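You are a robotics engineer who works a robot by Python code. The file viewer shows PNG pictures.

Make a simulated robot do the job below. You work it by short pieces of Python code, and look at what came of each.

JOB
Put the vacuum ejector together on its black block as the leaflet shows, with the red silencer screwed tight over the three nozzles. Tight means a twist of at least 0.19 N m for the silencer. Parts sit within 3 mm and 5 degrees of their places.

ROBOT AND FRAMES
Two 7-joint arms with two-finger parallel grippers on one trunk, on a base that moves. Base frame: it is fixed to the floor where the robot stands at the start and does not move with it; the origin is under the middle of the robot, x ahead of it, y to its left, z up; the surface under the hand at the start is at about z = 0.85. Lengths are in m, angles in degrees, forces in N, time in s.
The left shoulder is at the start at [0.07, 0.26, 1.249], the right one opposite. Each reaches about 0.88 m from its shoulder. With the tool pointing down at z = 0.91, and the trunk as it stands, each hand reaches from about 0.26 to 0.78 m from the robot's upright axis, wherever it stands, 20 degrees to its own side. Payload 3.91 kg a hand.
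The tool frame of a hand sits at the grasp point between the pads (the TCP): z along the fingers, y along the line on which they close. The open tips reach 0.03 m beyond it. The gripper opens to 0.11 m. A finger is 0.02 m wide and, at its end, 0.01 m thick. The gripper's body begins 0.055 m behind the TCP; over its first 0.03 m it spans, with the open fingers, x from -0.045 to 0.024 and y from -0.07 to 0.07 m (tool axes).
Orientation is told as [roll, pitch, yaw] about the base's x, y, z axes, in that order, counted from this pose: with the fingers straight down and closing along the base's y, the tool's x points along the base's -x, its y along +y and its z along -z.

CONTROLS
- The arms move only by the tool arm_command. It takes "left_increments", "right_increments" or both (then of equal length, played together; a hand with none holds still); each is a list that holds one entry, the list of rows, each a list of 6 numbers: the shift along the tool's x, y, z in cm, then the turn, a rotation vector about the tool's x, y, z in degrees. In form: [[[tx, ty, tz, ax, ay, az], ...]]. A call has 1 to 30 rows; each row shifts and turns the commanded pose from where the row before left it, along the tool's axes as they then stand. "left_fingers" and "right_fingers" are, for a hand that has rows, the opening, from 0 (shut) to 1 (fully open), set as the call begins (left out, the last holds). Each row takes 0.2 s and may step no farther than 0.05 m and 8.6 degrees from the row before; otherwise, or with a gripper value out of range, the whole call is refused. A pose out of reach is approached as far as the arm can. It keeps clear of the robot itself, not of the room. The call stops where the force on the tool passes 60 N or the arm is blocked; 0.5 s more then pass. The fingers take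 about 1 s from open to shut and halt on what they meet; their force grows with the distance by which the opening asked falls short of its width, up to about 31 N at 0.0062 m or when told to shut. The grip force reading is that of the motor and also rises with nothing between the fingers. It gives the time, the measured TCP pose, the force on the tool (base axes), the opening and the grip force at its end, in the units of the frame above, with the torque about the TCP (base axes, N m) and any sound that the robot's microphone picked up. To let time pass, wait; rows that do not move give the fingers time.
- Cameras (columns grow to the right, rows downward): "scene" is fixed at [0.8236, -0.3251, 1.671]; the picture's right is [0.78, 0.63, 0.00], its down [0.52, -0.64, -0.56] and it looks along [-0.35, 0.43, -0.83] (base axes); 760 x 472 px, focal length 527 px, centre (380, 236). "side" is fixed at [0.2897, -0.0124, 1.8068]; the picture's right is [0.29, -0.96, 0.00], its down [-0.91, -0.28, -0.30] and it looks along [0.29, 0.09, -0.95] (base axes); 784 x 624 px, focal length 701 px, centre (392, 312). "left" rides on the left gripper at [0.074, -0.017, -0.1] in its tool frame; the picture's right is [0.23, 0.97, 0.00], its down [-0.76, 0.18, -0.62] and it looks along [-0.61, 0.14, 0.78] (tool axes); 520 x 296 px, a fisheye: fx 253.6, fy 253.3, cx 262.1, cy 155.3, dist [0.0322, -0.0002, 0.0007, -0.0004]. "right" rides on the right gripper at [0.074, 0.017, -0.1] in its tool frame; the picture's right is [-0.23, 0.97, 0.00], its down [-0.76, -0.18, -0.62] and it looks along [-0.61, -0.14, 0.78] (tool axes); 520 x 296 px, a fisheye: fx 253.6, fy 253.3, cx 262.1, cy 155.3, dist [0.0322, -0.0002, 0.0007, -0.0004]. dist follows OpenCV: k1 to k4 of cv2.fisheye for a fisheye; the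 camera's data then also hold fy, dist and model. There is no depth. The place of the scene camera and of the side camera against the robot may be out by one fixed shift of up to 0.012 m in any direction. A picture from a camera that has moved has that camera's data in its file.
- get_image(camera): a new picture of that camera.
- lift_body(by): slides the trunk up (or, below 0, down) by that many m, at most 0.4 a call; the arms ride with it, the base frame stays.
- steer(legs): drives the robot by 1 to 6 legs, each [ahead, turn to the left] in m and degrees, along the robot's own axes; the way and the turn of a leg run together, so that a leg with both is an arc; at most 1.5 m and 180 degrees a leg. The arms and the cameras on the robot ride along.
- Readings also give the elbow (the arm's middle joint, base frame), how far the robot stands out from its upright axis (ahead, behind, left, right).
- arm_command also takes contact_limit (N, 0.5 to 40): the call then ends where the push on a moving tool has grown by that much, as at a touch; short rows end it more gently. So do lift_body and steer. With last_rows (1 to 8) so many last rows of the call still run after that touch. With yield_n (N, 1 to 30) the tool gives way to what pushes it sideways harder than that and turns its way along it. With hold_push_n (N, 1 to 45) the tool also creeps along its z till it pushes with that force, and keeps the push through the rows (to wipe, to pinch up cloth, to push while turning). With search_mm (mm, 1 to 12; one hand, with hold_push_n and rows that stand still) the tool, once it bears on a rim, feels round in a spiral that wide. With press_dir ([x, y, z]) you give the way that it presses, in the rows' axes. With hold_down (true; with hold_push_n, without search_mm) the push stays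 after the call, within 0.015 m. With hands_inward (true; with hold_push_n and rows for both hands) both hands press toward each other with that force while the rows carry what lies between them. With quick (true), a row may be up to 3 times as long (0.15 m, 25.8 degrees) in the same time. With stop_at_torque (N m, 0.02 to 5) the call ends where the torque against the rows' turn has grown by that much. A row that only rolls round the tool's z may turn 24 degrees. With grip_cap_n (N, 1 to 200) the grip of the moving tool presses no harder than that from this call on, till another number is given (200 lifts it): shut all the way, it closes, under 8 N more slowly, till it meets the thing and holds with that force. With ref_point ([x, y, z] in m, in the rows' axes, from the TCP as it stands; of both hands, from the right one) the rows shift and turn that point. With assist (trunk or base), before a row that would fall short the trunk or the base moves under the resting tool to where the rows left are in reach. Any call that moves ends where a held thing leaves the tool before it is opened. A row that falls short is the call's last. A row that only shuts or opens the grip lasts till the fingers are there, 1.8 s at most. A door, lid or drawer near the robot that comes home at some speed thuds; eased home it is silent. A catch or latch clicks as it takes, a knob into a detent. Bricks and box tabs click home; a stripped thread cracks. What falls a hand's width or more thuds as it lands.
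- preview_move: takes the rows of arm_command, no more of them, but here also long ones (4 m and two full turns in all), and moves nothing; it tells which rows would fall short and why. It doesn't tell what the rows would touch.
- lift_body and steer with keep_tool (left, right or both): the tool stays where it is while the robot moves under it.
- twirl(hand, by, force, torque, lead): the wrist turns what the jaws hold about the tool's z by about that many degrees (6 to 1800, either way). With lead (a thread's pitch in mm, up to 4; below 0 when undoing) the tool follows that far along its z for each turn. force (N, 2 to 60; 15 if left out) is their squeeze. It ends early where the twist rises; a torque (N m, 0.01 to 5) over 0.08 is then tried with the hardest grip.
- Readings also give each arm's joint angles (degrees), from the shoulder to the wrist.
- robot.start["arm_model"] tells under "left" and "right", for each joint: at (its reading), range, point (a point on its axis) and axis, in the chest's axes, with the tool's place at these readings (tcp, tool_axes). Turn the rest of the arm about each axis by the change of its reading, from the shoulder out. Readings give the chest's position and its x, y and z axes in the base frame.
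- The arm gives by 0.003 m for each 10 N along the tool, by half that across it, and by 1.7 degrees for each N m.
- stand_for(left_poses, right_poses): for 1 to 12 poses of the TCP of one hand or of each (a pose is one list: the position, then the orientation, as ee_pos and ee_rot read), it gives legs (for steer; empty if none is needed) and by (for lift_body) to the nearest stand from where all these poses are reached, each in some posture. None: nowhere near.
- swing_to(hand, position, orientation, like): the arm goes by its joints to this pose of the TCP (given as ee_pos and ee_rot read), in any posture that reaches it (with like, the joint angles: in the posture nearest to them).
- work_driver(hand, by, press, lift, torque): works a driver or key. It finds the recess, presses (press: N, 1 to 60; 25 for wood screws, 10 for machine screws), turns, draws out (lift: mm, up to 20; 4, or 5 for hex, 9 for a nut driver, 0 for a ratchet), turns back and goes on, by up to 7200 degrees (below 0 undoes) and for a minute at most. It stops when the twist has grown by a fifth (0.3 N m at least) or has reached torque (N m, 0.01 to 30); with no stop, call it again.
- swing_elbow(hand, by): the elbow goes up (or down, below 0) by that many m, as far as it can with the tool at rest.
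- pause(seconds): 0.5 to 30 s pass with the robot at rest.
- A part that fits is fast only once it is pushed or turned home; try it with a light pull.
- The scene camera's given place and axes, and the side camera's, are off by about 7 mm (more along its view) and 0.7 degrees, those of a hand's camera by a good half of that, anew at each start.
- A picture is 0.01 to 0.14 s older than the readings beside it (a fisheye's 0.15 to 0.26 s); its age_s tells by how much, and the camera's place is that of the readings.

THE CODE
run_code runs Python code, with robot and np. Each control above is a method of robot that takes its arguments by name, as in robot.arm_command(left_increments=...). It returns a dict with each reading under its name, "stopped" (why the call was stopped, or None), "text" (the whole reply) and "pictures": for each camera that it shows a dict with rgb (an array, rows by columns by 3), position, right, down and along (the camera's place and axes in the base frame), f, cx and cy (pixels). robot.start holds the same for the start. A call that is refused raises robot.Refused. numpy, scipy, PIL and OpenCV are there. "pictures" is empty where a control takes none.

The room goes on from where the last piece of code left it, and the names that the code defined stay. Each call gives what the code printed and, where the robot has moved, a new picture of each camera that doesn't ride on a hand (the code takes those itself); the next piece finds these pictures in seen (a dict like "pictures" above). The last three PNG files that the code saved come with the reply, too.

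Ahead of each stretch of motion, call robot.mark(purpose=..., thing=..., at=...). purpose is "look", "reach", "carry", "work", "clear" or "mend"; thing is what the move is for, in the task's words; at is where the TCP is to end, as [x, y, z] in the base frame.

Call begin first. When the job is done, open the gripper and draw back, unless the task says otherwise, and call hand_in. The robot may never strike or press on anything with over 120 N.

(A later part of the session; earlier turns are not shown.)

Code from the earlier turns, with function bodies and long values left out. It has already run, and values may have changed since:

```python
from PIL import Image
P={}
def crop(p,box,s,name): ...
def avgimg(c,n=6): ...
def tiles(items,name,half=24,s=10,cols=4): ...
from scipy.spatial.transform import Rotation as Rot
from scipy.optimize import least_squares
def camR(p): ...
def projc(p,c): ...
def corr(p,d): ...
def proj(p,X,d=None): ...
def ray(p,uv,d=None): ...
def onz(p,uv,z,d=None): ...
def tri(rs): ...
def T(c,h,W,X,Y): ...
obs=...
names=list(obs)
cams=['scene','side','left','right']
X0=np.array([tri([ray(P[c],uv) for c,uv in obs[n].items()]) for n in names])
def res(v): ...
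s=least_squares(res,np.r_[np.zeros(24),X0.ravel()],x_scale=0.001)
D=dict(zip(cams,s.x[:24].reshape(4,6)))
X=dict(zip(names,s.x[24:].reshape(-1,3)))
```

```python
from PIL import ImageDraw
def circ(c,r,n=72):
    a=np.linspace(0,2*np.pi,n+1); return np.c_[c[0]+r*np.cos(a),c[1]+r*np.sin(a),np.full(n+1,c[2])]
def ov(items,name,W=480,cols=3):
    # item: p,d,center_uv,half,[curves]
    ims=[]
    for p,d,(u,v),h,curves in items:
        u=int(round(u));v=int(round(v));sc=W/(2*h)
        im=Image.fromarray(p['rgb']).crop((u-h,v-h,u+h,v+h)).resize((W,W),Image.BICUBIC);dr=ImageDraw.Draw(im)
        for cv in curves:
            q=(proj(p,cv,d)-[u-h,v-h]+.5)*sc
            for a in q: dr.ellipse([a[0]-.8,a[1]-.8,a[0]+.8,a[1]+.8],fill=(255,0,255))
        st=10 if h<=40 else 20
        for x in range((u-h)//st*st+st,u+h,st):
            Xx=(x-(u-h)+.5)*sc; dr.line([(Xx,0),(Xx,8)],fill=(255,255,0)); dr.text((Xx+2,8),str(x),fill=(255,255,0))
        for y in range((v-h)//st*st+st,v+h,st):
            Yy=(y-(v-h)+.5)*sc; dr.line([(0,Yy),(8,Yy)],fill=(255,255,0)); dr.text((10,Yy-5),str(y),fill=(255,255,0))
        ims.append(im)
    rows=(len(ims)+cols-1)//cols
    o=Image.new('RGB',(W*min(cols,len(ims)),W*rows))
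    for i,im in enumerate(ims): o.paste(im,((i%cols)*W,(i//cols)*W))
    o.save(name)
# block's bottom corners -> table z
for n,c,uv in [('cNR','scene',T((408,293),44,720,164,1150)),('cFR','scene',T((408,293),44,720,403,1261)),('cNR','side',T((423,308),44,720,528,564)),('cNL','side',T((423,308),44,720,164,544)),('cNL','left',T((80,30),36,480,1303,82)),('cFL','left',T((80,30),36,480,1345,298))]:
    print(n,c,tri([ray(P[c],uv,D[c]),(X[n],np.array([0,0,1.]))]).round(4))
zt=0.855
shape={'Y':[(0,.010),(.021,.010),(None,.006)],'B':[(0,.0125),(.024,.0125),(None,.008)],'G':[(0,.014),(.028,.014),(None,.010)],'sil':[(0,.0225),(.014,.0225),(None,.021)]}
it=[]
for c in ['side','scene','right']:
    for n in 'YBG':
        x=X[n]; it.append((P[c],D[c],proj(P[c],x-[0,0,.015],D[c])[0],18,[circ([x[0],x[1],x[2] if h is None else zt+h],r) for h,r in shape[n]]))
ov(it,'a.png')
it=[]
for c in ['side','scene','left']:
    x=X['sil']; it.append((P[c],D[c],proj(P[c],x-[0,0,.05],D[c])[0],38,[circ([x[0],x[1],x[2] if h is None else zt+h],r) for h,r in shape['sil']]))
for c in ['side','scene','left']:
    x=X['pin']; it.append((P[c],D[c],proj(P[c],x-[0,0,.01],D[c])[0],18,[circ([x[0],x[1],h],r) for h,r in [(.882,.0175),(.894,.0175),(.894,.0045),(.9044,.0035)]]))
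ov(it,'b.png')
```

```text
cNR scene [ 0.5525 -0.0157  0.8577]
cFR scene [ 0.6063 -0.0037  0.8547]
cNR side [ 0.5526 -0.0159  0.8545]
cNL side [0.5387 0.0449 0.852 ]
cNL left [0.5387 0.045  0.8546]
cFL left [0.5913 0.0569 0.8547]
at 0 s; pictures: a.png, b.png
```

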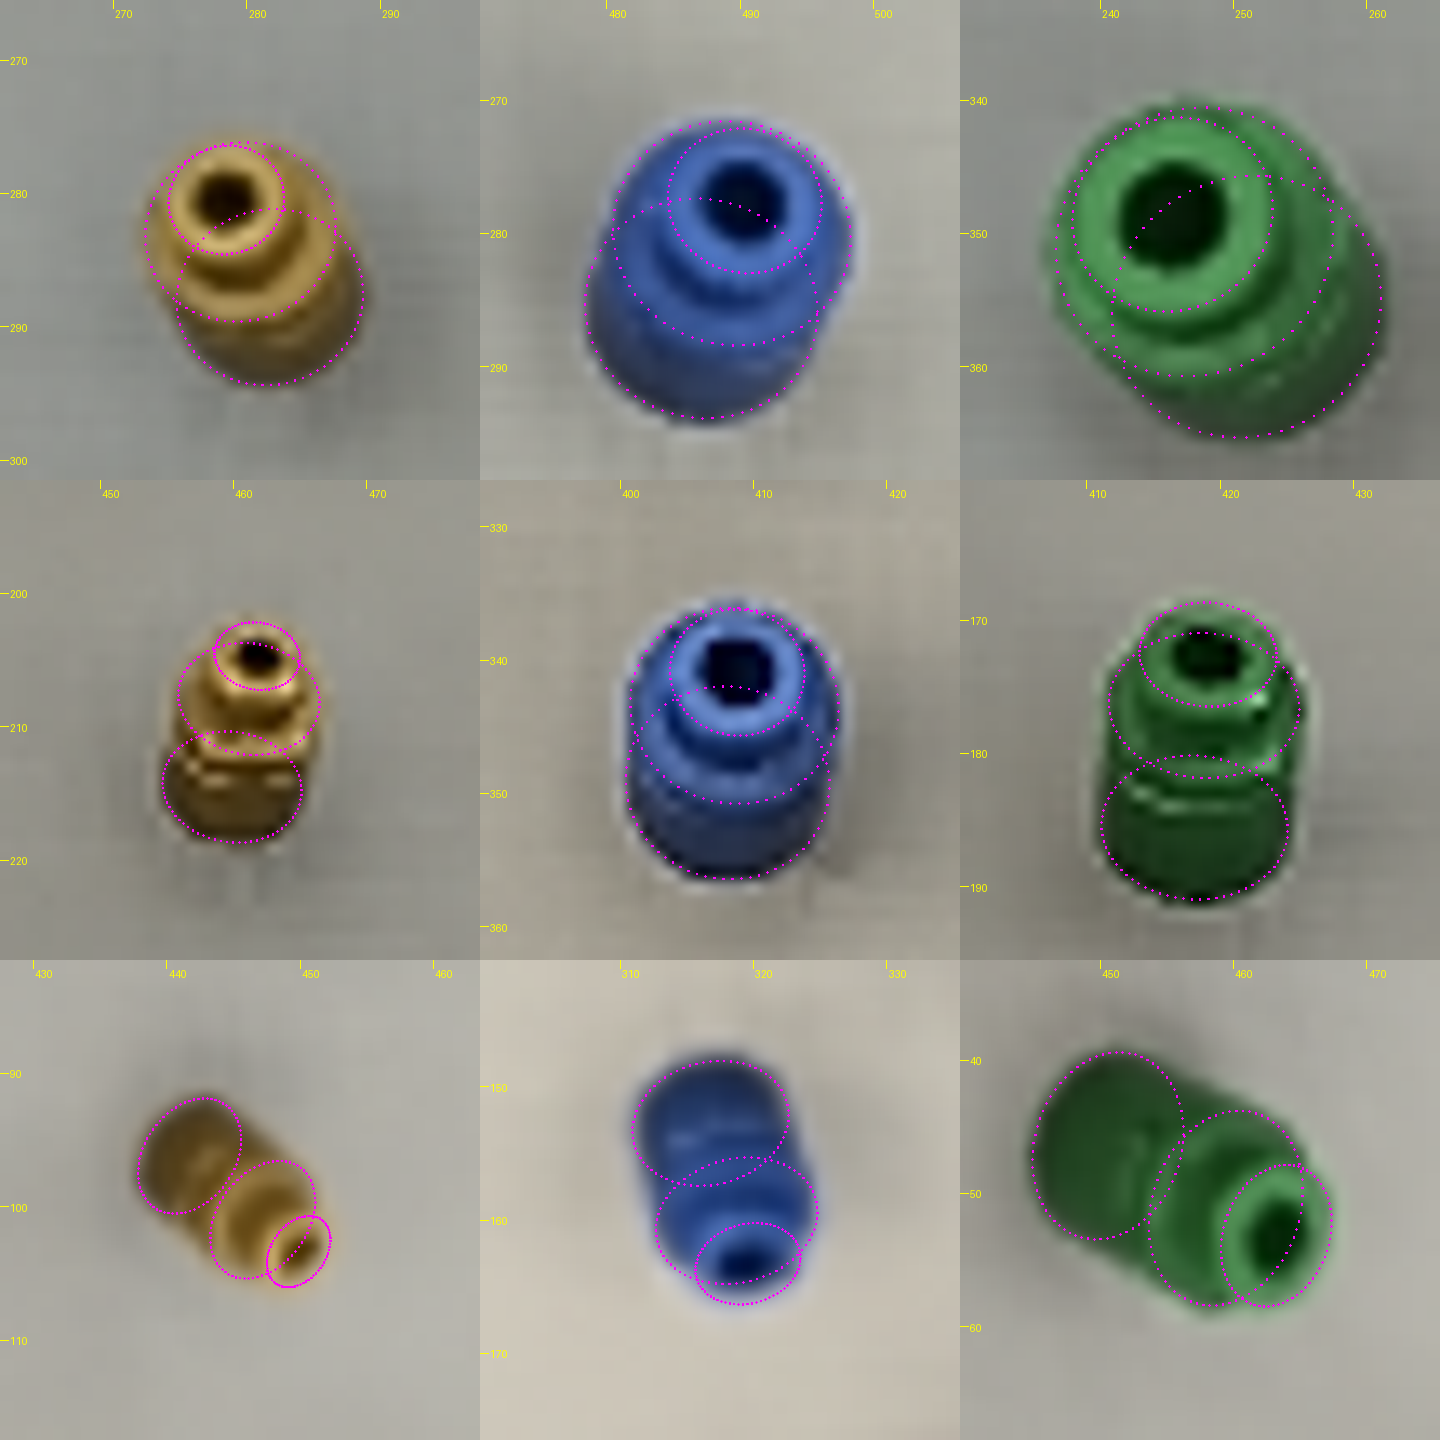

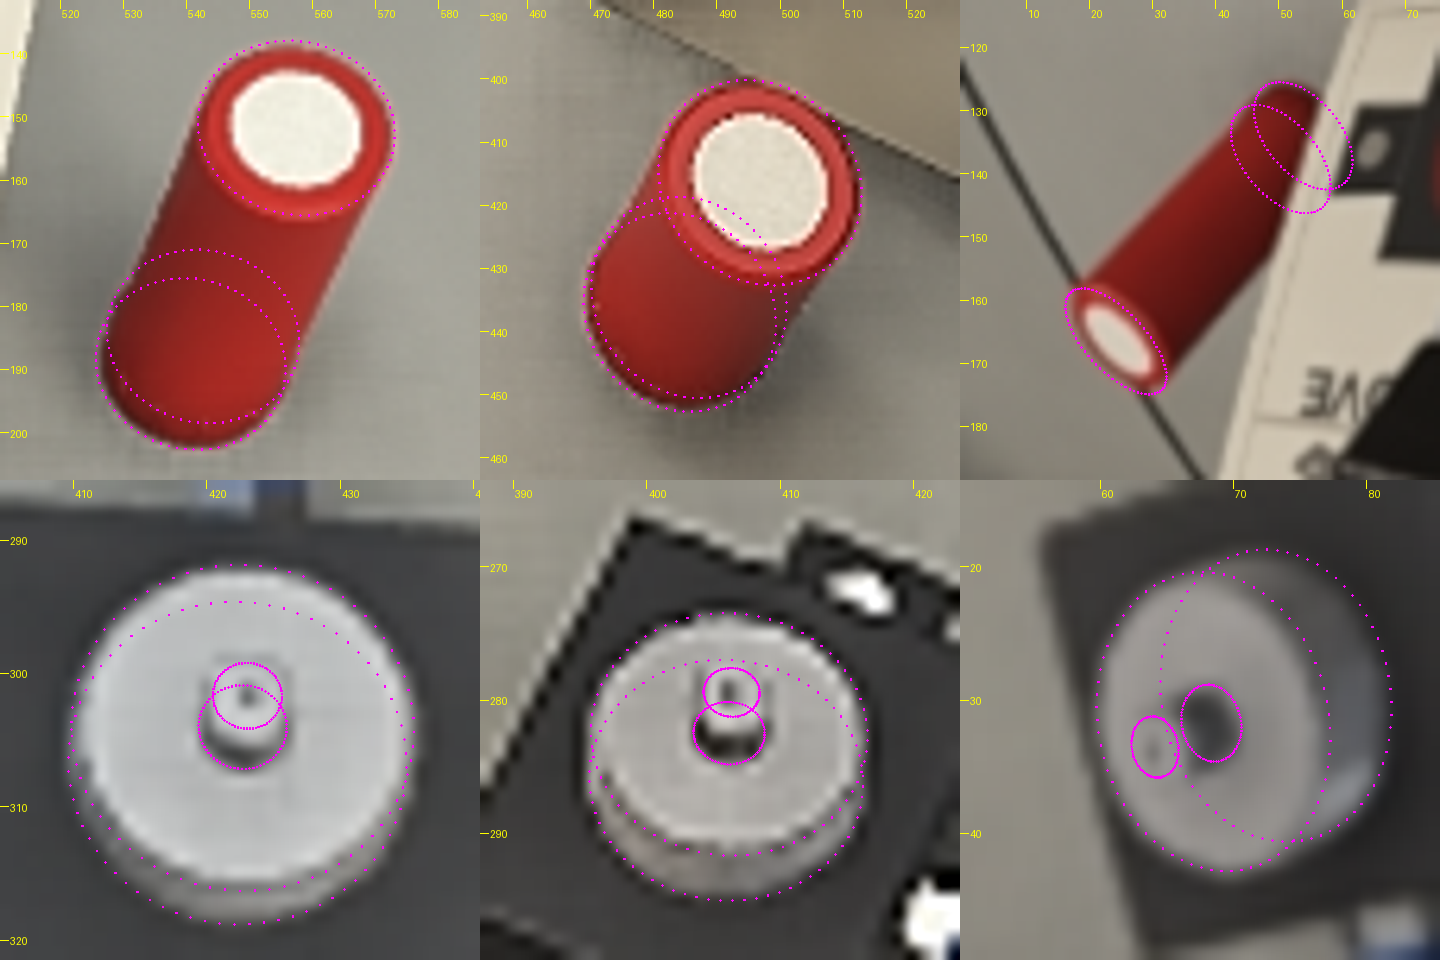

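```python
R0=np.diag([-1.,1,-1])
def Rof(rpy): return Rot.from_euler('xyz',rpy,degrees=True).as_matrix()@R0
last=dict(robot.start)
def pose(h,r=None):
    r=r or last; return np.array(r[h+'_ee_pos'],float),Rof(r[h+'_ee_rot'])
def rows_from(p,R,poses):
    rows=[]
    for q,Q in poses:
        rows.append(list(map(float,np.r_[R.T@(q-p)*100,np.degrees(Rot.from_matrix(R.T@Q).as_rotvec())]))); p,R=q,Q
    return rows
def path(p,R,q,Q,via=(),step=0.03,nmin=2,rad=0.04,turn=(0,1)):
    pts=[np.array(p)]+[np.array(v,float) for v in via]+[np.array(q,float)]
    d=[pts[0]]
    for i in range(1,len(pts)-1):
        a,b,c=pts[i-1:i+2]; la=np.linalg.norm(b-a);lc=np.linalg.norm(c-b)
        s=b+(a-b)*min(rad/la,.5);e=b+(c-b)*min(rad/lc,.5)
        d+=[(1-t)**2*s+2*t*(1-t)*b+t*t*e for t in np.linspace(0,1,12)]
    d=np.array(d+[pts[-1]]);L=np.r_[0,np.cumsum(np.linalg.norm(np.diff(d,axis=0),axis=1))]
    rv=Rot.from_matrix(R.T@Q).as_rotvec()
    n=int(max(nmin,np.ceil(1.35*L[-1]/step),np.ceil(1.35*np.degrees(np.linalg.norm(rv))/8/(turn[1]-turn[0]))))
    out=[]
    for i in range(1,n+1):
        t=i/n;s=0.35*t+0.65*(3*t*t-2*t**3)
        u=np.clip((s-turn[0])/(turn[1]-turn[0]),0,1)
        out.append((np.array([np.interp(s*L[-1],L,d[:,k]) for k in range(3)]),R@Rot.from_rotvec(rv*u).as_matrix()))
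    return out
def plan(h,q,yaw,**k):
    p,R=pose(h); Q=Rof([0,0,yaw]) if np.isscalar(yaw) else Rof(yaw)
    return rows_from(p,R,path(p,R,q,Q,**k))
def show(r,hs=('left','right')):
    print('t',r['t'],'stopped',r['stopped'])
    for h in hs: print(h,r[h+'_ee_pos'],r[h+'_ee_rot'],'F',r[h+'_ft_force'],'M',r[h+'_moment'],'gap',r[h+'_finger_gap'],r[h+'_grasp_force'],r[h+'_joint angles'])
def cmd(**k):
    r=robot.arm_command(**k); last.update({a:b for a,b in r.items() if a!='pictures'}); print(r['text']); return r
def go(h,q,yaw,gap=None,extra={},**k):
    a={h+'_increments':[plan(h,q,yaw,**k)]}
    if gap is not None: a[h+'_fingers']=gap/0.11
    return cmd(**a,**extra)
def prev(h,ps):
    p,R=pose(h)
    r=robot.preview_move(**{h+'_increments':[rows_from(p,R,[(np.array(q),Rof([0,0,y])) for q,y in ps])]}); print(h,ps[-1],r['text'])
for y in (0,-25,-50):
    prev('left',[((.55,.2226,.95),y),((.55,.2226,.888),y),((.55,.2226,.96),y),((.572,.021,.96),y),((.572,.021,.927),y),((.572,.021,1.0),y),((.4435,.23,.96),y),((.4435,.23,.889),y)])
for y in (30,0,-25,-50):
    prev('right',[((.638,-.058,.95),y),((.638,-.058,.888),y),((.638,-.058,.98),y),((.572,.021,.98),y),((.572,.021,.948),y),((.572,.021,1.03),y),((.8095,-.097,1.03),y),((.8095,-.097,.96),y)])
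for y in (45,20,0,-45,-90,-135): print(y,robot.stand_for(right_poses=[[.8095,-.097,.96,0,0,y],[.8095,-.097,1.02,0,0,y],[.572,.021,.98,0,0,y],[.572,.021,1.1,0,0,y]])['text'])
```

```text
left ((0.4435, 0.23, 0.889), 0) left hand would fall short: row 7 (row 7: joint 5, 7 at its end (1 is at the shoulder); short by 0.099 m and 0.0 degrees; another posture of the arm reaches the last pose; with assist the robot looks for a place from which the rows are in reach)
left ((0.4435, 0.23, 0.889), -25) every row is in reach
left ((0.4435, 0.23, 0.889), -50) every row is in reach
right ((0.8095, -0.097, 0.96), 30) right hand would fall short: row 1, 2, 3, 4, 5, 6, 7, 8 (row 1: joint 3, 7 at its end (1 is at the shoulder); short by 0.232 m and 20.0 degrees; no clear posture reaches the last pose from here; it does with the base 0.2 m ahead and 0.0 to the left; with assist the robot looks for a place from which the rows are in reach)
right ((0.8095, -0.097, 0.96), 0) right hand would fall short: row 1, 2, 3, 4, 7, 8 (row 1: joint 3, 7 at its end (1 is at the shoulder); short by 0.109 m and 0.0 degrees; no clear posture reaches the last pose from here; it does with the base 0.2 m ahead and 0.0 to the left; with assist the robot looks for a place from which the rows are in reach)
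right ((0.8095, -0.097, 0.96), -25) right hand would fall short: row 7, 8 (row 7: joint 3, 7 at its end (1 is at the shoulder); short by 0.161 m and 0.0 degrees; no clear posture reaches the last pose from here; it does with the base 0.2 m ahead and 0.0 to the left; with assist the robot looks for a place from which the rows are in reach)
right ((0.8095, -0.097, 0.96), -50) right hand would fall short: row 7, 8 (row 7: joint 3 at its end (1 is at the shoulder); short by 0.154 m and 0.0 degrees; no clear posture reaches the last pose from here; it does with the base 0.2 m ahead and 0.0 to the left; with assist the robot looks for a place from which the rows are in reach)
45 legs: [[0.225, 0.0]]
by: 0.0
20 legs: [[0.225, 0.0]]
by: 0.0
0 legs: [[0.225, 0.0]]
by: 0.0
-45 legs: [[0.225, 0.0]]
by: 0.0
-90 legs: [[0.225, 0.0]]
by: 0.0
-135 legs: [[0.225, 0.0]]
by: 0.0
at 0 s; pictures: scene, side
```

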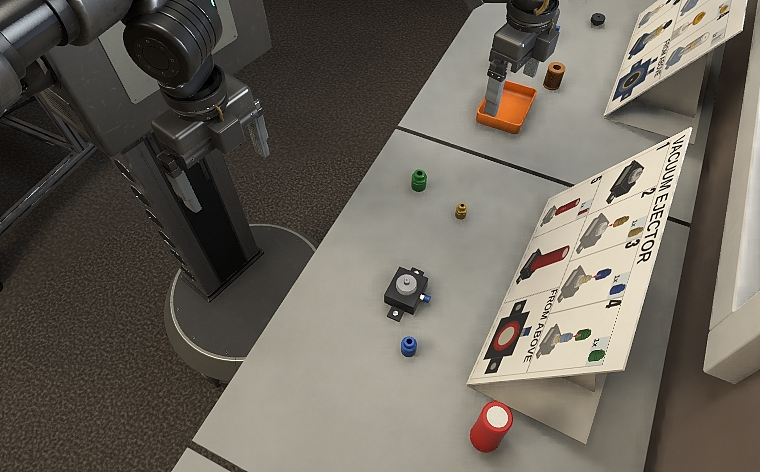

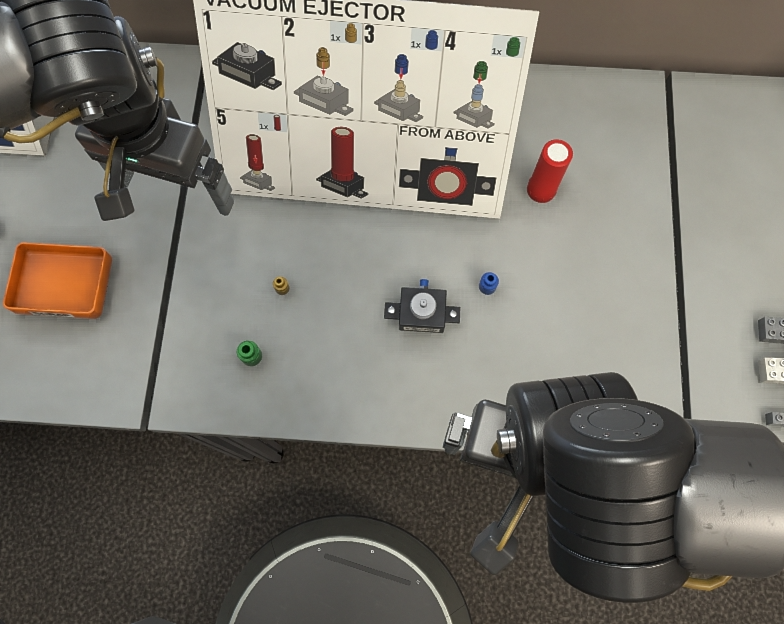

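```python
AM=robot.start['arm_model']
def fk(h,q):
    m=AM[h];Rr=np.eye(3);t=np.zeros(3);pts=[]
    for i in range(7):
        a=np.array(m['axis'][i]);a/=np.linalg.norm(a);p=np.array(m['point'][i])
        pts.append(Rr@p+t)
        Ri=Rot.from_rotvec(a*np.radians(q[i]-m['at'][i])).as_matrix()
        t=t+Rr@(p-Ri@p);Rr=Rr@Ri
    return Rr@np.array(m['tcp'])+t,Rr@np.array(m['tool_axes']).T,pts
def ik(h,p,R,q0):
    rg=np.array(AM[h]['range'])
    def f(q):
        a,A,_=fk(h,q); return np.r_[(a-p)*1000,np.degrees(Rot.from_matrix(A.T@R).as_rotvec())*5,(q-q0)*0.01]
    s=least_squares(f,np.clip(q0,rg[:,0]+.4,rg[:,1]-.4),bounds=(rg[:,0]+.3,rg[:,1]-.3)); return s.x,np.linalg.norm(s.fun[:6])
for dx in (0,0.08,0.12,0.16,0.2):
  for dz in (0,):
    ch=np.array([dx,0,1.2486+dz]);print('dx',dx,dz)
    q=np.array(AM['right']['at'])
    for p in [(.638,-.058,.888),(.572,.021,.95),(.8095,-.097,1.02),(.8095,-.097,.96),(.572,.021,1.1),(.572,.021,.99)]:
        q,e=ik('right',np.array(p)-ch,Rof([0,0,-30]),q);print('  ',p,q.round(0),round(e,1))
print('edge',[onz(P['side'],uv,.855,D['side']).round(3) for uv in [(0,420),(145,429),(440,447)]],onz(P['scene'],(192,438),.855,D['scene']).round(3))
print('leg',onz(P['side'],(280,461),0,D['side']).round(3),onz(P['right'],(225,33),0,D['right']).round(3))
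print('base front',[onz(P['side'],uv,.2,D['side']).round(3) for uv in [(345,516),(216,622),(470,622)]])
```

```text
dx 0 0
   (0.638, -0.058, 0.888) [  93.   -9. -136.   50.  -53.   31. -172.] 0.0
   (0.572, 0.021, 0.95) [ 102.  -12. -126.   66.  -58.   25. -158.] 0.0
   (0.8095, -0.097, 1.02) [ 101.   -8. -147.   34.  -42.   47. -172.] 88.7
   (0.8095, -0.097, 0.96) [  96.   -8. -147.   32.  -40.   44. -172.] 90.1
   (0.572, 0.021, 1.1) [ 121.  -12. -128.   70.  -57.   43. -155.] 0.0
   (0.572, 0.021, 0.99) [ 109.  -13. -130.   70.  -52.   32. -153.] 0.0
dx 0.08 0
   (0.638, -0.058, 0.888) [  91.    3. -114.   75.  -67.    7. -166.] 0.0
   (0.572, 0.021, 0.95) [  96.   -4. -106.   85.  -74.    7. -150.] 0.0
   (0.8095, -0.097, 1.02) [ 105.   -9. -147.   43.  -46.   49. -172.] 34.0
   (0.8095, -0.097, 0.96) [  99.   -9. -147.   41.  -45.   45. -172.] 34.7
   (0.572, 0.021, 1.1) [ 125.   -7. -120.   92.  -54.   34. -140.] 0.0
   (0.572, 0.021, 0.99) [ 113.   -9. -125.   92.  -50.   22. -139.] 0.0
dx 0.12 0
   (0.638, -0.058, 0.888) [  90.    5. -111.   86.  -69.    1. -159.] 0.0
   (0.572, 0.021, 0.95) [  95.   -4. -104.   95.  -76.    4. -142.] 0.0
   (0.8095, -0.097, 1.02) [ 107.   -9. -147.   48.  -48.   49. -172.] 7.3
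   (0.8095, -0.097, 0.96) [ 100.   -9. -147.   45.  -47.   45. -172.] 7.7
   (0.572, 0.021, 1.1) [ 127.   -5. -117.  101.  -53.   30. -132.] 0.0
   (0.572, 0.021, 0.99) [ 115.   -9. -123.  101.  -50.   18. -132.] 0.0
dx 0.16 0
   (0.638, -0.058, 0.888) [  89.    7. -108.   96.  -72.   -3. -152.] 0.0
   (0.572, 0.021, 0.95) [  94.   -4. -102.  103.  -77.    1. -133.] 0.0
   (0.8095, -0.097, 1.02) [ 109.   -4. -137.   60.  -55.   40. -172.] 0.0
   (0.8095, -0.097, 0.96) [ 103.   -4. -138.   58.  -52.   35. -171.] 0.0
   (0.572, 0.021, 1.1) [ 125.   -4. -110.  108.  -58.   27. -126.] 0.0
   (0.572, 0.021, 0.99) [ 113.   -8. -118.  108.  -54.   13. -126.] 0.0
dx 0.2 0
   (0.638, -0.058, 0.888) [  87.    8. -107.  104.  -74.   -7. -144.] 0.0
   (0.572, 0.021, 0.95) [  93.   -5. -100.  111.  -79.   -1. -125.] 0.0
   (0.8095, -0.097, 1.02) [ 108.    4. -121.   71.  -67.   26. -172.] 0.0
   (0.8095, -0.097, 0.96) [ 102.    3. -123.   70.  -63.   21. -171.] 0.0
   (0.572, 0.021, 1.1) [ 119.   -3.  -98.  115.  -68.   22. -120.] 0.0
   (0.572, 0.021, 0.99) [ 107.   -6. -108.  114.  -65.    8. -120.] 0.0
edge [array([0.262, 0.524, 0.855]), array([0.307, 0.332, 0.855]), array([ 0.398, -0.055,  0.855])] [ 0.471 -0.372  0.855]
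leg [0.354 0.291 0.   ] [ 0.497 -0.33   0.   ]
base front [array([0.275, 0.081, 0.2  ]), array([-0.007,  0.275,  0.2  ]), array([ 0.146, -0.238,  0.2  ])]
at 0 s; pictures: none, as the robot has not moved
```

```python
shots=[]
def snap(h,tag,n=5):
    r=robot.get_image(camera=h)
    ps=[robot.get_image(camera=h)['pictures'][h] for i in range(n)]
    p=dict(ps[-1]); p['rgb']=np.mean([q['rgb'].astype(float) for q in ps],0).round().astype(np.uint8)
    p['cam']=h;p['tag']=tag
    if h in('left','right'):
        src=r if h+'_ee_pos' in r else last
        p['tcp'],p['R']=pose(h,src);p['gap']=src[h+'_finger_gap']
    S[tag]=p; return p
S={}
for h in('left','right'):
    P[h]['tcp'],P[h]['R']=pose(h,robot.start);P[h]['gap']=.11
for c in cams: P[c]['cam']=c;S[c+'0']=P[c]
tgt=[.5497,.2226,.945]
robot.mark(purpose='reach',thing='yellow nozzle',at=[.5497,.2226,.888])
r=go('left',tgt,-45,gap=0.046,via=[(.5497,.2226,1.0)],step=0.035)
p=snap('left','L1')
Image.fromarray(p['rgb']).resize((1560,888),Image.BICUBIC).save('a.png')
x=X['Y']
ov([(p,D['left'],proj(p,x-[0,0,.015],D['left'])[0],40,[circ([x[0],x[1],x[2] if h is None else zt+h],r) for h,r in shape['Y']])],'b.png',W=800)
for q in (S['left0'],p): print(q['R'].T@(q['position']-q['tcp']),(q['R'].T@camR(q)).round(4))
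```

```text
t: 2.1
left_ee_pos: [0.5496, 0.2226, 0.9431]
left_ee_rot: [0.2, 0.2, -44.9]
left_ft_force: [-0.2, 0.1, 0.5]
left_moment: [-0.02, -0.02, -0.01]
left_finger_gap: 0.0461
left_grasp_force: 0.1
left_joint angles: [103.6, 23.8, -124.0, 95.2, -61.0, 9.8, 115.3]
left_elbow: [0.4254, 0.3911, 1.3156]
right_ee_pos: [0.3681, -0.1186, 1.1705]
right_ee_rot: [0.0, -0.1, 0.1]
right_ft_force: [0.0, 0.4, 0.2]
right_moment: [0.01, -0.02, -0.01]
right_finger_gap: 0.11
right_grasp_force: 0.0
right_joint angles: [119.4, 20.2, -83.4, 130.4, -83.7, 31.6, -156.4]
right_elbow: [0.3834, -0.3598, 1.434]
left joints allow a turn about the tool's z of: [290.0, -60.0]
trunk travel left (down, up): [-0.759, 0.181]
robot x, y, heading: [0.004, -0.0033, 0.1]
stands out: [0.606, 0.284, 0.469, 0.431]
chest position: [0.0006, -0.0011, 1.2486]
chest axes: [[1.0, 0.0, -0.0003], [0.0, 1.0, 0.0002], [0.0003, -0.0002, 1.0]]
[ 0.07354094 -0.01887022 -0.0975111 ] [[ 0.2261 -0.7603 -0.609 ]
 [ 0.9741  0.1756  0.1425]
 [-0.0014 -0.6254  0.7803]]
[ 0.07229698 -0.01797816 -0.10081162] [[ 2.282e-01 -7.614e-01 -6.068e-01]
 [ 9.736e-01  1.783e-01  1.425e-01]
 [-3.000e-04 -6.233e-01  7.820e-01]]
at 2 s; pictures: scene, side, a.png, b.png
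```

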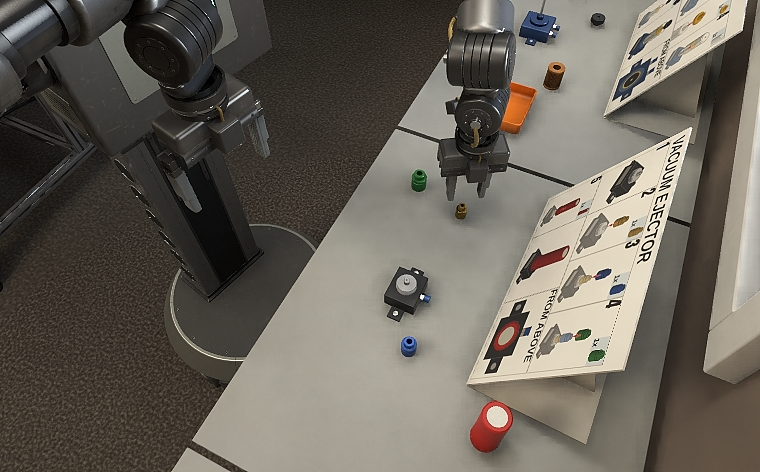

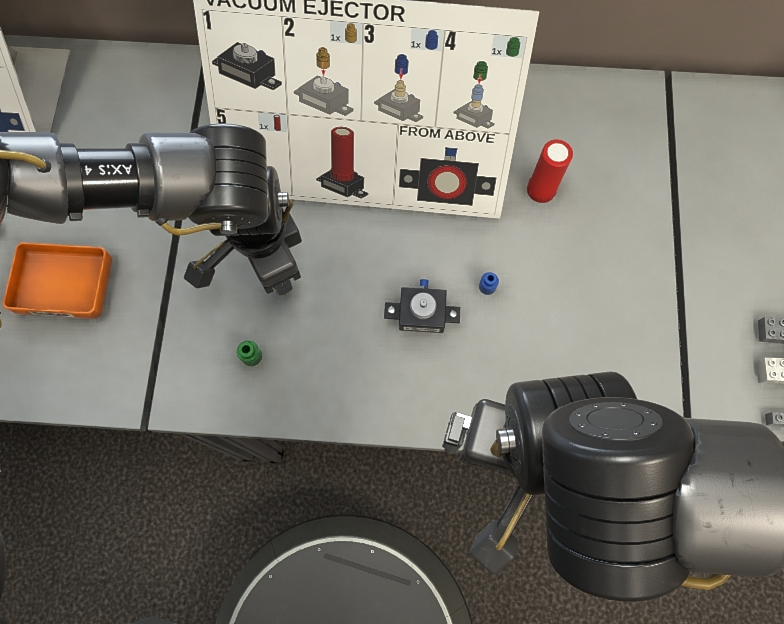

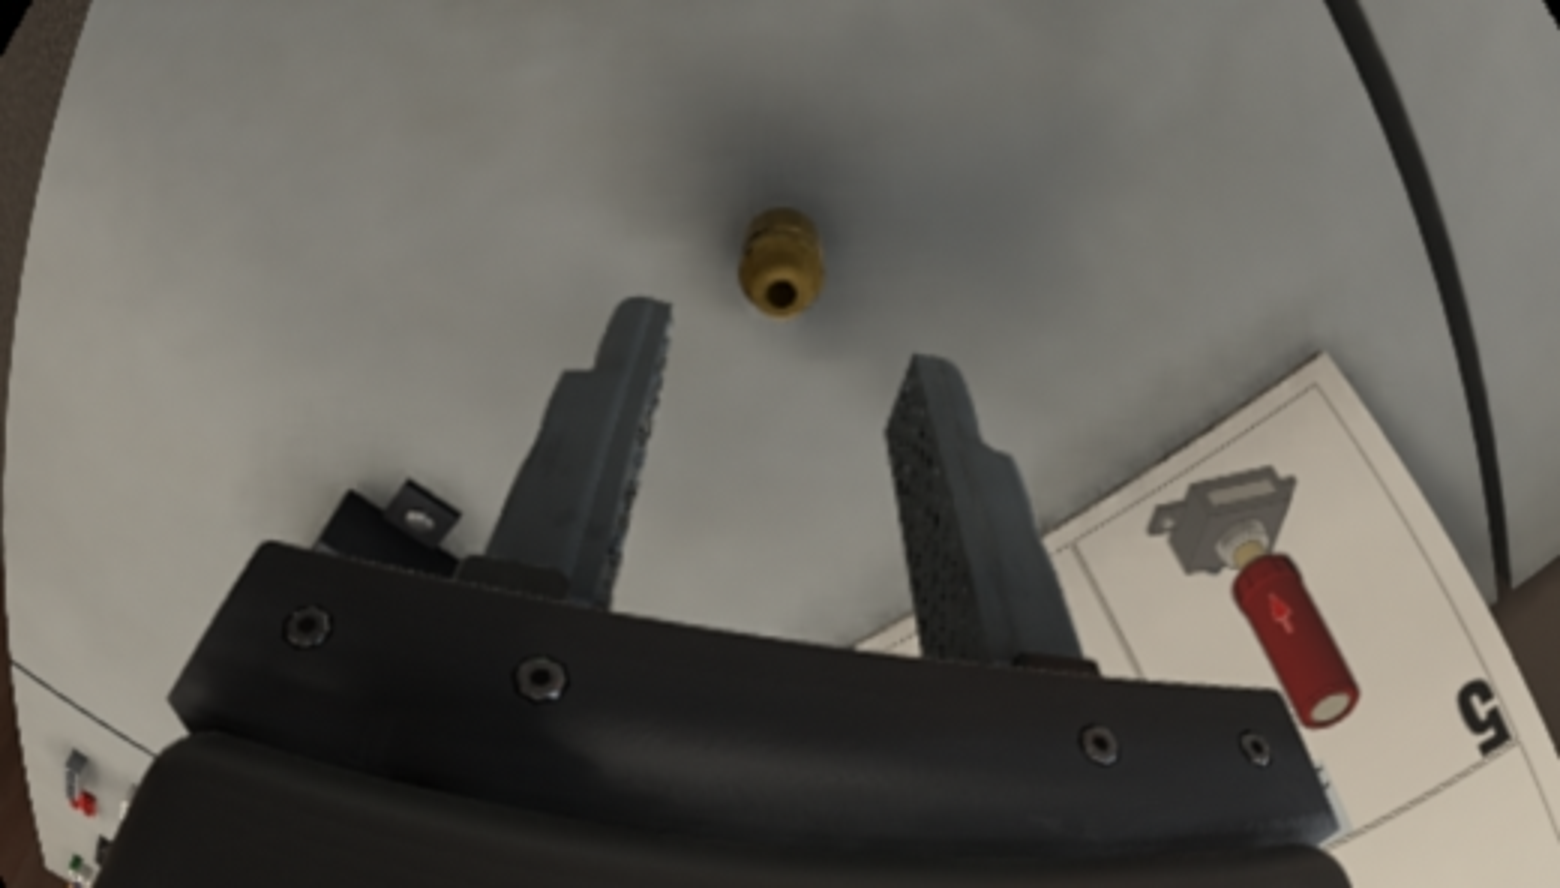

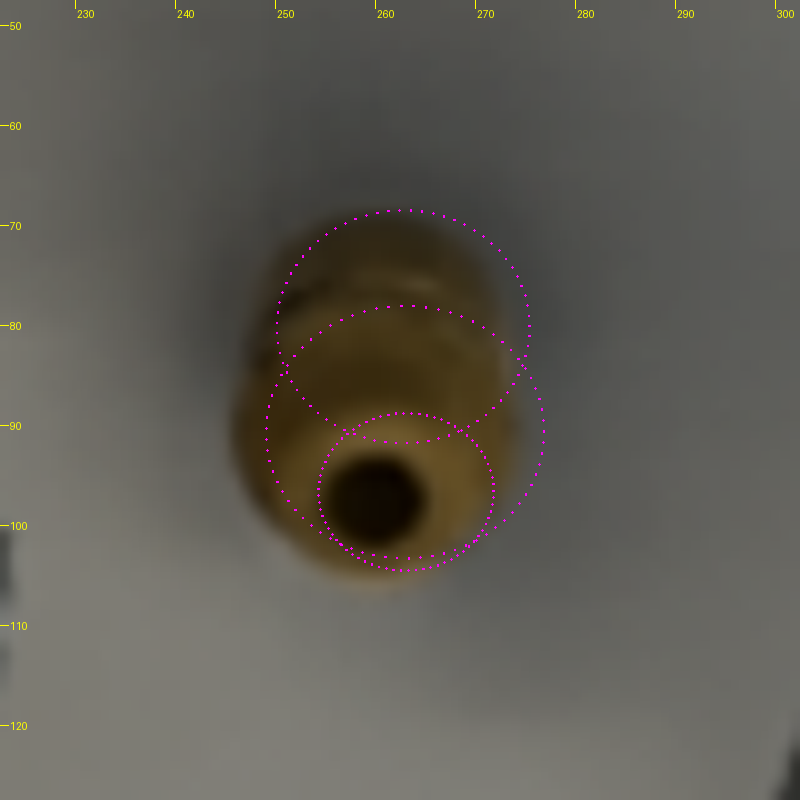

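```python
for h in ('left','right'):
  for i in range(3):
    r=robot.get_image(camera=h); q=r['pictures'][h]; print(h,q['position'],q['along'],r.get(h+'_ee_pos'),r.get(h+'_ee_rot'))
print(r['text'])
for h in('left','right'):
    a,A,_=fk(h,last[h+'_joint angles']);print(a+last['chest position'])
def fing(p,zt=.03):
    cs=[]
    for s in(-1,1):
        y=s*p['gap']/2
        t=np.linspace(0,1,15)[:,None]
        for a,b in [((.01,y,zt),(-.01,y,zt)),((.01,y,zt),(.01,y,0)),((-.01,y,zt),(-.01,y,0)),((.01,y,zt),(.01,y+s*.01,zt))]:
            cs.append((np.array(a)*(1-t)+np.array(b)*t)@p['R'].T+p['tcp'])
    return cs
p=S['L1'];q=S['left0'];sc1=snap('scene','sc1')
ov([(p,None,(218,110),20,fing(p)),(p,None,(305,132),20,fing(p)),(q,None,(162,100),20,fing(q)),(q,None,(352,142),20,fing(q)),(sc1,D['scene'],(467,192),28,fing(p)),(S['side0'],D['side'],(222,200),20,fing(q))],'a.png')
```

```text
left [0.4857 0.2604 1.0441] [ 0.5304 -0.3235 -0.7836] None None
left [0.4857 0.2604 1.0441] [ 0.5304 -0.3235 -0.7836] None None
left [0.4857 0.2604 1.0441] [ 0.5304 -0.3235 -0.7836] None None
right [ 0.296  -0.0993  1.2682] [ 0.6064 -0.1422 -0.7823] None None
right [ 0.296  -0.0993  1.2682] [ 0.6064 -0.1422 -0.7823] None None
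right [ 0.296  -0.0993  1.2682] [ 0.6064 -0.1422 -0.7823] None None
taken
[0.54908481 0.2207412  0.94279953]
[ 0.36891832 -0.11966548  1.16981139]
at 2 s; pictures: a.png
```

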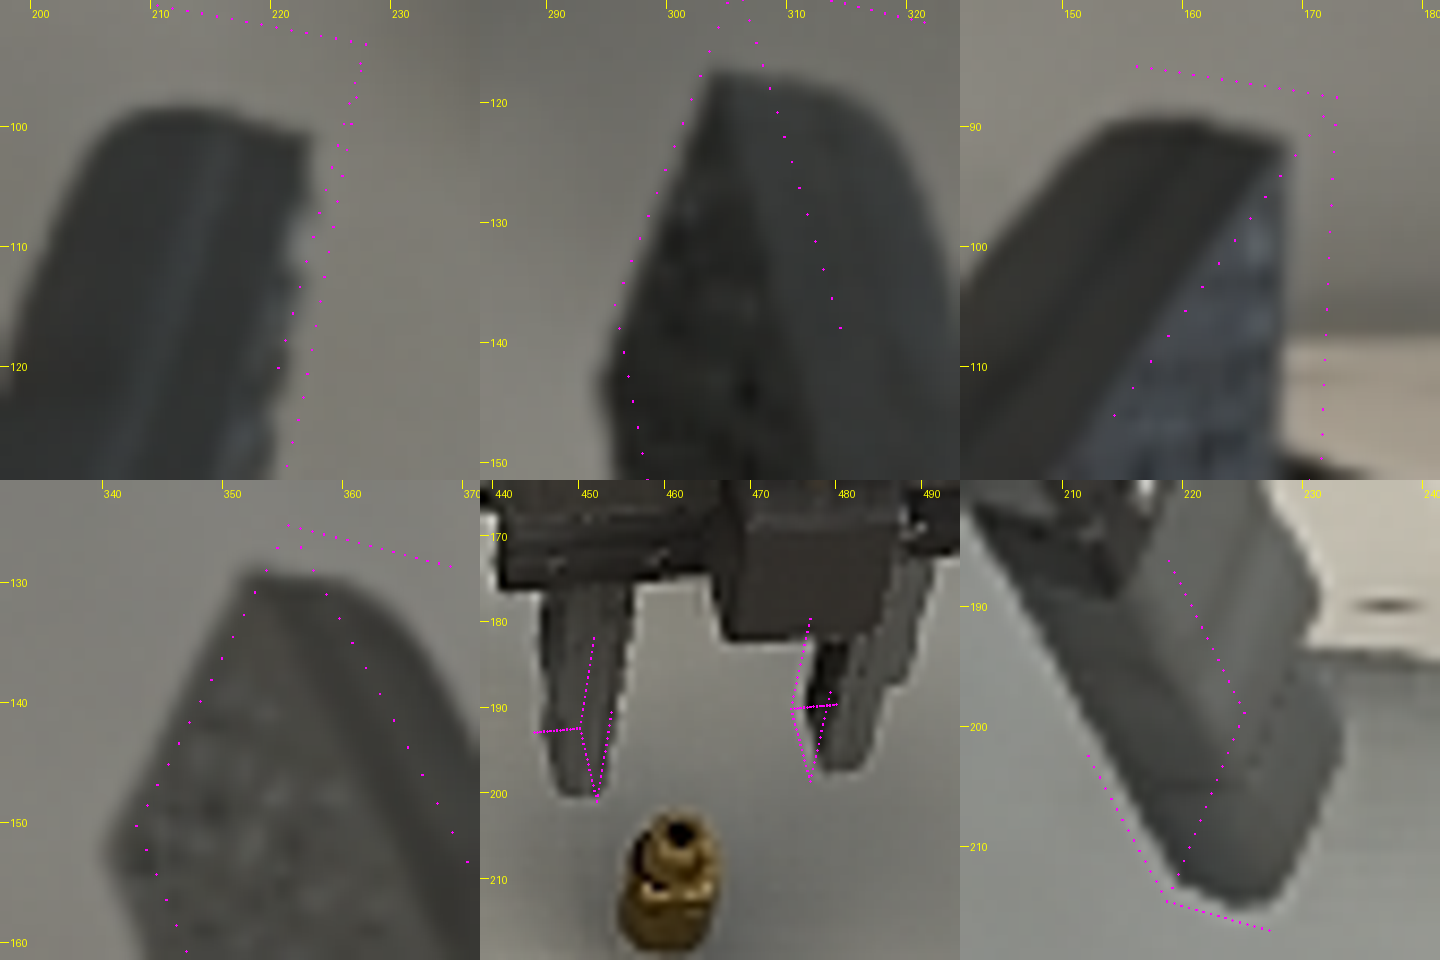

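```python
def nominal(h):
    s=1 if h=='left' else -1
    M=np.array([[.2275*s,-.7613,-.607],[.9738,.178*s,.142*s],[0,-.6232,.782]]);U,_,Vt=np.linalg.svd(M)
    return np.array([.074,-.017*s,-.1]),U@Vt
def fitmount(h,ob,w0=None):
    o0,M0=nominal(h);p=P[h]
    def f(v):
        o=o0+v[:3];M=M0@Rot.from_rotvec(v[3:6]).as_matrix();r=[]
        for sx,y,uv in ob: r+=list((projc(p,(np.array([sx*v[6],y+np.sign(y)*v[7],.03])-o)@M)[0]-uv)/.4)
        return np.r_[r,v[:3]/.003,np.degrees(v[3:6])/.25,v[7]/.0005,0 if w0 is None else (v[6]-w0)/.0002]
    s=least_squares(f,np.r_[np.zeros(6),.008,0],x_scale=.001);v=s.x
    print((v[:3]*1000).round(2),np.degrees(v[3:6]).round(2),v[6:],(s.fun[:2*len(ob)]*.4).round(1))
    return o0+v[:3],M0@Rot.from_rotvec(v[3:6]).as_matrix()
obL=[(1,-.02305,(223.7,100.5)),(1,.02305,(303.6,117)),(-1,.02305,(294,143)),(1,-.055,(168.9,91.4)),(1,.055,(351.7,129)),(-1,.055,(339.7,152.7))]
MT={'left':fitmount('left',obL)}
def toolcam(p):
    o,M=MT[p['cam']];q=dict(p);q.update(position=o,right=M[:,0],down=M[:,1],along=M[:,2]);return q
def wcam(p,tcp=None,R=None):
    o,M=MT[p['cam']];R=p['R'] if R is None else R;tcp=p['tcp'] if tcp is None else tcp;M=R@M
    q=dict(p);q.update(position=tcp+R@o,right=M[:,0],down=M[:,1],along=M[:,2]);return q
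p=S['L1']
uv=(260.1,97.5)
for z in(.882,.884,.886,.888): print(z,onz(wcam(p,R=Rof([0,0,-45])),uv,z).round(4),onz(p,uv,z).round(4))
print(tri([ray(wcam(p,R=Rof([0,0,-45])),uv),ray(wcam(S['left0'],R=Rof([0,0,0])),obs['Y']['left'])]))
```

```text
[1.33 0.29 2.44] [ 0.06 -0.02 -0.05] [0.00956314 0.00034531] [ 0.1  0.3 -0.   0.3 -0.1  0.2 -0.  -0.3  0.  -0.3  0.  -0.2]
0.882 [0.5479 0.223  0.882 ] [0.5507 0.2195 0.882 ]
0.884 [0.5471 0.2235 0.884 ] [0.5499 0.22   0.884 ]
0.886 [0.5463 0.224  0.886 ] [0.5491 0.2205 0.886 ]
0.888 [0.5455 0.2245 0.888 ] [0.5483 0.221  0.888 ]
[0.55045737 0.22199042 0.87590277]
at 2 s; pictures: none, as the robot has not moved
```

```python
OB={n:{c+'0':uv for c,uv in o.items()} for n,o in obs.items()}
OB['Y']['L1']=(260.1,97.5); OB['lfL']['L1']=(441.2,116.5); OB['sL']['L1']=(139.5,172); 
FO={'left':obL,'right':[]}
FX=[('sc1','L1',-1,-.02305,(452.7,200.3)),('sc1','L1',-1,.02305,(477.7,197.6)),('side0','left0',1,-.055,(219.6,213.2))]
def handR(p):
    A=camR(p)@nominal(p['cam'])[1].T
    return A@Rot.from_rotvec(0.25*Rot.from_matrix(A.T@p['R']).as_rotvec()).as_matrix()
SIG={'Y':.3,'B':.3,'G':.3,'pin':.3,'sil':.4,'sL':1.2,'sR':1.2}
BA={}
def bundle(verbose=True,drive=()):
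    tags=sorted({t for o in OB.values() for t in o if S[t]['cam'] in('left','right')}|{f[1] for f in FX})
    ns=list(OB);HR={t:handR(S[t]) for t in tags};CR={c:camR(P[c]) for c in('scene','side')};NM={h:nominal(h) for h in('left','right')}
    def unpack(v):
        Dd={'scene':v[:6],'side':v[6:12]};mt={}
        for i,h in enumerate(('left','right')):
            o,M=NM[h];w=v[12+6*i:18+6*i];mt[h]=(o+w[:3],M@Rot.from_rotvec(w[3:]).as_matrix())
        g=v[24:27];bias={'left':v[27:30],'right':v[30:33]};dv=v[33:36]
        hp={t:(S[t]['tcp']+bias[S[t]['cam']]+(dv if t in drive else 0)+v[36+6*i:39+6*i],HR[t]@Rot.from_rotvec(v[39+6*i:42+6*i]).as_matrix()) for i,t in enumerate(tags)}
        return Dd,mt,g,bias,hp,dict(zip(ns,v[36+6*len(tags):].reshape(-1,3)))
    def f(v,rep=None):
        Dd,mt,g,bias,hp,Xs=unpack(v);r=[]
        FC={c:(CR[c]@Rot.from_rotvec(Dd[c][3:]).as_matrix(),P[c]['position']+CR[c]@Dd[c][:3]) for c in Dd}
        def pr(t,x):
            c=S[t]['cam']
            if c in Dd: return projc(S[t],(x-FC[c][1])@FC[c][0])[0]
            return projc(S[t],((x-hp[t][0])@hp[t][1]-mt[c][0])@mt[c][1])[0]
        for n in ns:
            for t,uv in OB[n].items():
                e=pr(t,Xs[n])-uv;r+=list(e/SIG.get(n,.7))
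                if rep is not None: rep.setdefault(n,{})[t]=e.round(1).tolist()
        for h in FO:
            for sx,y,uv in FO[h]:
                e=projc(P[h],(np.array([sx*g[0],y+np.sign(y)*g[1],g[2]])-mt[h][0])@mt[h][1])[0]-uv;r+=list(e/.5)
                if rep is not None: rep.setdefault('f'+h,[]).append(e.round(1).tolist())
        for ft,ht,sx,y,uv in FX:
            e=pr(ft,hp[ht][0]+hp[ht][1]@np.array([sx*g[0],y+np.sign(y)*g[1],g[2]]))-uv;r+=list(e/.5)
            if rep is not None: rep.setdefault('fx',[]).append(e.round(1).tolist())
        for c in Dd: r+=list(Dd[c][:3]/.01)+list(np.degrees(Dd[c][3:])/.5)
        for i in range(2): r+=list(v[12+6*i:15+6*i]/.0025)+list(np.degrees(v[15+6*i:18+6*i])/.3)
        r+=[(g[0]-.01)/.001,g[1]/.0005,(g[2]-.03)/.002]+list(v[27:33]/.001)+list(v[33:36]/[.005,.005,.001])
        for i in range(len(tags)): r+=list(v[36+6*i:39+6*i]/.0005)+list(np.degrees(v[39+6*i:42+6*i])/.1)
        return np.array(r)
    v0=np.r_[np.zeros(24),.01,0,.03,np.zeros(9+6*len(tags)),np.ravel([X[n] for n in ns])]
    s=least_squares(f,v0,x_scale=.001,loss='soft_l1',f_scale=2);rep={};f(s.x,rep)
    Dd,mt,g,bias,hp,Xs=unpack(s.x);D.update(Dd);MT.update(mt);X.update(Xs);BA.update(g=g,bias=bias,hp=hp,dv=s.x[33:36])
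    print('cost',s.cost,'g',g.round(4),'bias',{h:(b*1000).round(1) for h,b in bias.items()},'dv',s.x[33:36].round(4),'mounts',{h:m[0].round(4) for h,m in mt.items()})
    print({t:((hp[t][0]-S[t]['tcp'])*1000).round(1).tolist() for t in tags})
    if verbose:
        for n in rep: print(n,X[n].round(4) if n in X else '',rep[n])
bundle()
tp,tR=BA['hp']['L1'];print('Y in tool',(X['Y']-tp)@tR)
q=S['right0']
ov([(q,None,(170,140),20,[]),(q,None,(362,105),20,[])],'a.png')
```

```text
cost 12.620219943007559 g [0.0096 0.0004 0.0288] bias {'left': array([ 0. , -0. ,  0.1]), 'right': array([ 0.1,  0.3, -0.2])} dv [-0. -0. -0.] mounts {'left': array([ 0.0753, -0.0166, -0.099 ]), 'right': array([ 0.0732,  0.019 , -0.0985])}
{'L1': [0.1, 0.1, 0.2], 'left0': [-0.1, -0.1, 0.1], 'right0': [0.2, 0.4, -0.3]}
Y [0.5482 0.2233 0.8827] {'side0': [0.0, -0.0], 'scene0': [-0.1, -0.0], 'left0': [0.0, -0.1], 'right0': [-0.1, 0.1], 'L1': [0.1, -0.0]}
B [ 0.6372 -0.0602  0.8862] {'side0': [0.1, -0.0], 'scene0': [-0.0, 0.1], 'left0': [-0.0, -0.1], 'right0': [0.2, -0.0]}
G [0.441  0.2312 0.8912] {'side0': [0.0, -0.0], 'scene0': [0.0, -0.0], 'right0': [0.0, -0.0]}
pin [0.5708 0.0196 0.9017] {'side0': [-0.1, 0.2], 'scene0': [0.1, 0.1], 'left0': [-0.1, 0.2]}
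sil [ 0.8104 -0.0992  0.9622] {'side0': [0.1, -0.2], 'scene0': [0.0, -0.1], 'left0': [-0.0, -0.3]}
cFL [0.5904 0.0561 0.8789] {'side0': [0.2, -0.0], 'scene0': [-0.1, -0.2], 'left0': [0.2, 0.1]}
cFR [ 0.6052 -0.0053  0.8783] {'side0': [-0.3, -0.2], 'scene0': [-0.4, 0.2], 'left0': [-0.1, 0.1]}
cNL [0.537  0.0439 0.8795] {'side0': [0.1, 0.2], 'scene0': [0.1, -0.1], 'left0': [0.1, 0.2]}
cNR [ 0.5511 -0.0172  0.8794] {'side0': [-0.3, 0.5], 'scene0': [0.3, 0.2], 'left0': [-0.3, 0.4]}
sL [0.5611 0.0621 0.8551] {'side0': [0.1, 0.5], 'left0': [0.7, 0.1], 'L1': [-0.1, 0.4]}
sR [ 0.5811 -0.0233  0.8576] {'side0': [-0.2, -0.1], 'scene0': [0.1, -0.3], 'right0': [-0.6, -0.1]}
lfL [0.6633 0.3622 0.8546] {'scene0': [-0.0, -0.0], 'left0': [-0.2, 0.1], 'right0': [-0.3, -0.7], 'L1': [0.2, 0.1]}
lfR [ 0.7449 -0.0508  0.8538] {'side0': [-0.5, -0.3], 'scene0': [-0.5, 0.3], 'left0': [0.0, -0.1], 'right0': [-0.1, 0.3]}
lfTR [ 0.8938 -0.022   1.1145] {'side0': [0.0, 0.0], 'scene0': [0.0, -0.0]}
fleft  [[0.1, 0.3], [-0.0, 0.3], [-0.1, 0.2], [0.1, -0.3], [-0.0, -0.4], [-0.0, -0.2]]
fx  [[0.1, -0.3], [0.2, 0.1], [0.1, -0.1]]
Y in tool [ 0.0012797  -0.00085214  0.06053607]
at 2 s; pictures: a.png
```

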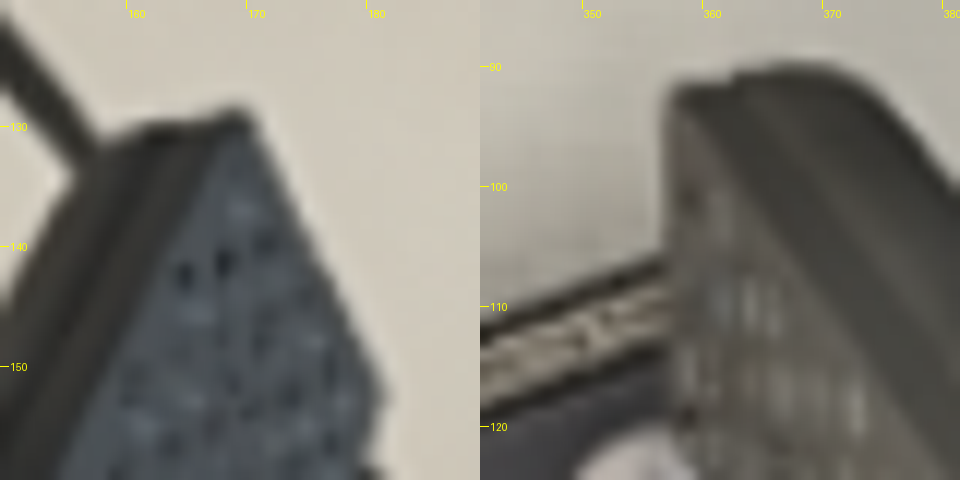

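```python
FO['right']=[(1,-.055,(170.0,128.2)),(-1,-.055,(181.8,152.3)),(1,.055,(356.9,91.3))]
zt=0.8515
robot.mark(purpose='reach',thing='yellow nozzle',at=[.5482,.2233,.8845])
r=go('left',[.5482,.2233,.8845],-45,step=0.02)
p=snap('left','L2')
def wc(p): return wcam(p,R=handR(p),tcp=p['tcp']+BA['bias'][p['cam']])
def cur(n,x=None):
    x=X[n] if x is None else x
    return [circ([x[0],x[1],x[2] if h is None else x[2]-HT[n]+h],r) for h,r in shape[n]]
HT={'Y':.031,'B':.034,'G':.0393,'sil':.11}
def hole(p,uv,rad):
    # centre of the dark bore near uv
    g=p['rgb'].astype(float).sum(2);u,v=uv
    yy,xx=np.mgrid[:g.shape[0],:g.shape[1]]
    for i in range(6):
        d=np.hypot(xx-u,yy-v);m=d<rad
        lo=np.percentile(g[m],10);hi=np.percentile(g[(d<rad)&(d>rad-1.5)],30)
        w=np.clip((lo+.7*(hi-lo)-g)/(.4*(hi-lo)),0,1)*m
        u,v=(w*xx).sum()/w.sum(),(w*yy).sum()/w.sum()
    return (round(u,2),round(v,2))
uv0=proj(wc(p),X['Y'])[0];uv=hole(p,uv0,10);print(uv0,uv)
ov([(wc(p),None,uv0-[0,10],60,cur('Y'))],'a.png',W=960)
```

```text
t: 3.4
left_ee_pos: [0.5469, 0.2223, 0.8858]
left_ee_rot: [0.2, -0.4, -45.2]
left_ft_force: [-0.6, -0.3, 0.5]
left_moment: [0.01, 0.01, 0.02]
left_finger_gap: 0.0461
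left_grasp_force: 0.1
left_joint angles: [96.7, 23.4, -124.8, 91.9, -57.4, 4.9, 112.7]
left_elbow: [0.4266, 0.3841, 1.2735]
right_ee_pos: [0.368, -0.1186, 1.1705]
right_ee_rot: [0.0, -0.1, 0.1]
right_ft_force: [0.3, 0.6, 0.2]
right_moment: [0.02, -0.01, 0.01]
right_finger_gap: 0.11
right_grasp_force: 0.0
right_joint angles: [119.4, 20.2, -83.4, 130.4, -83.7, 31.6, -156.4]
right_elbow: [0.3834, -0.3598, 1.434]
left joints allow a turn about the tool's z of: [290.0, -60.0]
trunk travel left (down, up): [-0.759, 0.181]
robot x, y, heading: [0.004, -0.0033, 0.1]
stands out: [0.604, 0.284, 0.468, 0.43]
chest position: [0.0005, -0.001, 1.2486]
chest axes: [[1.0, 0.0, -0.0003], [0.0, 1.0, 0.0001], [0.0003, -0.0001, 1.0]]
[263.49369359 149.97002442] (np.float64(259.41), np.float64(149.94))
at 3 s; pictures: scene, side, a.png
```

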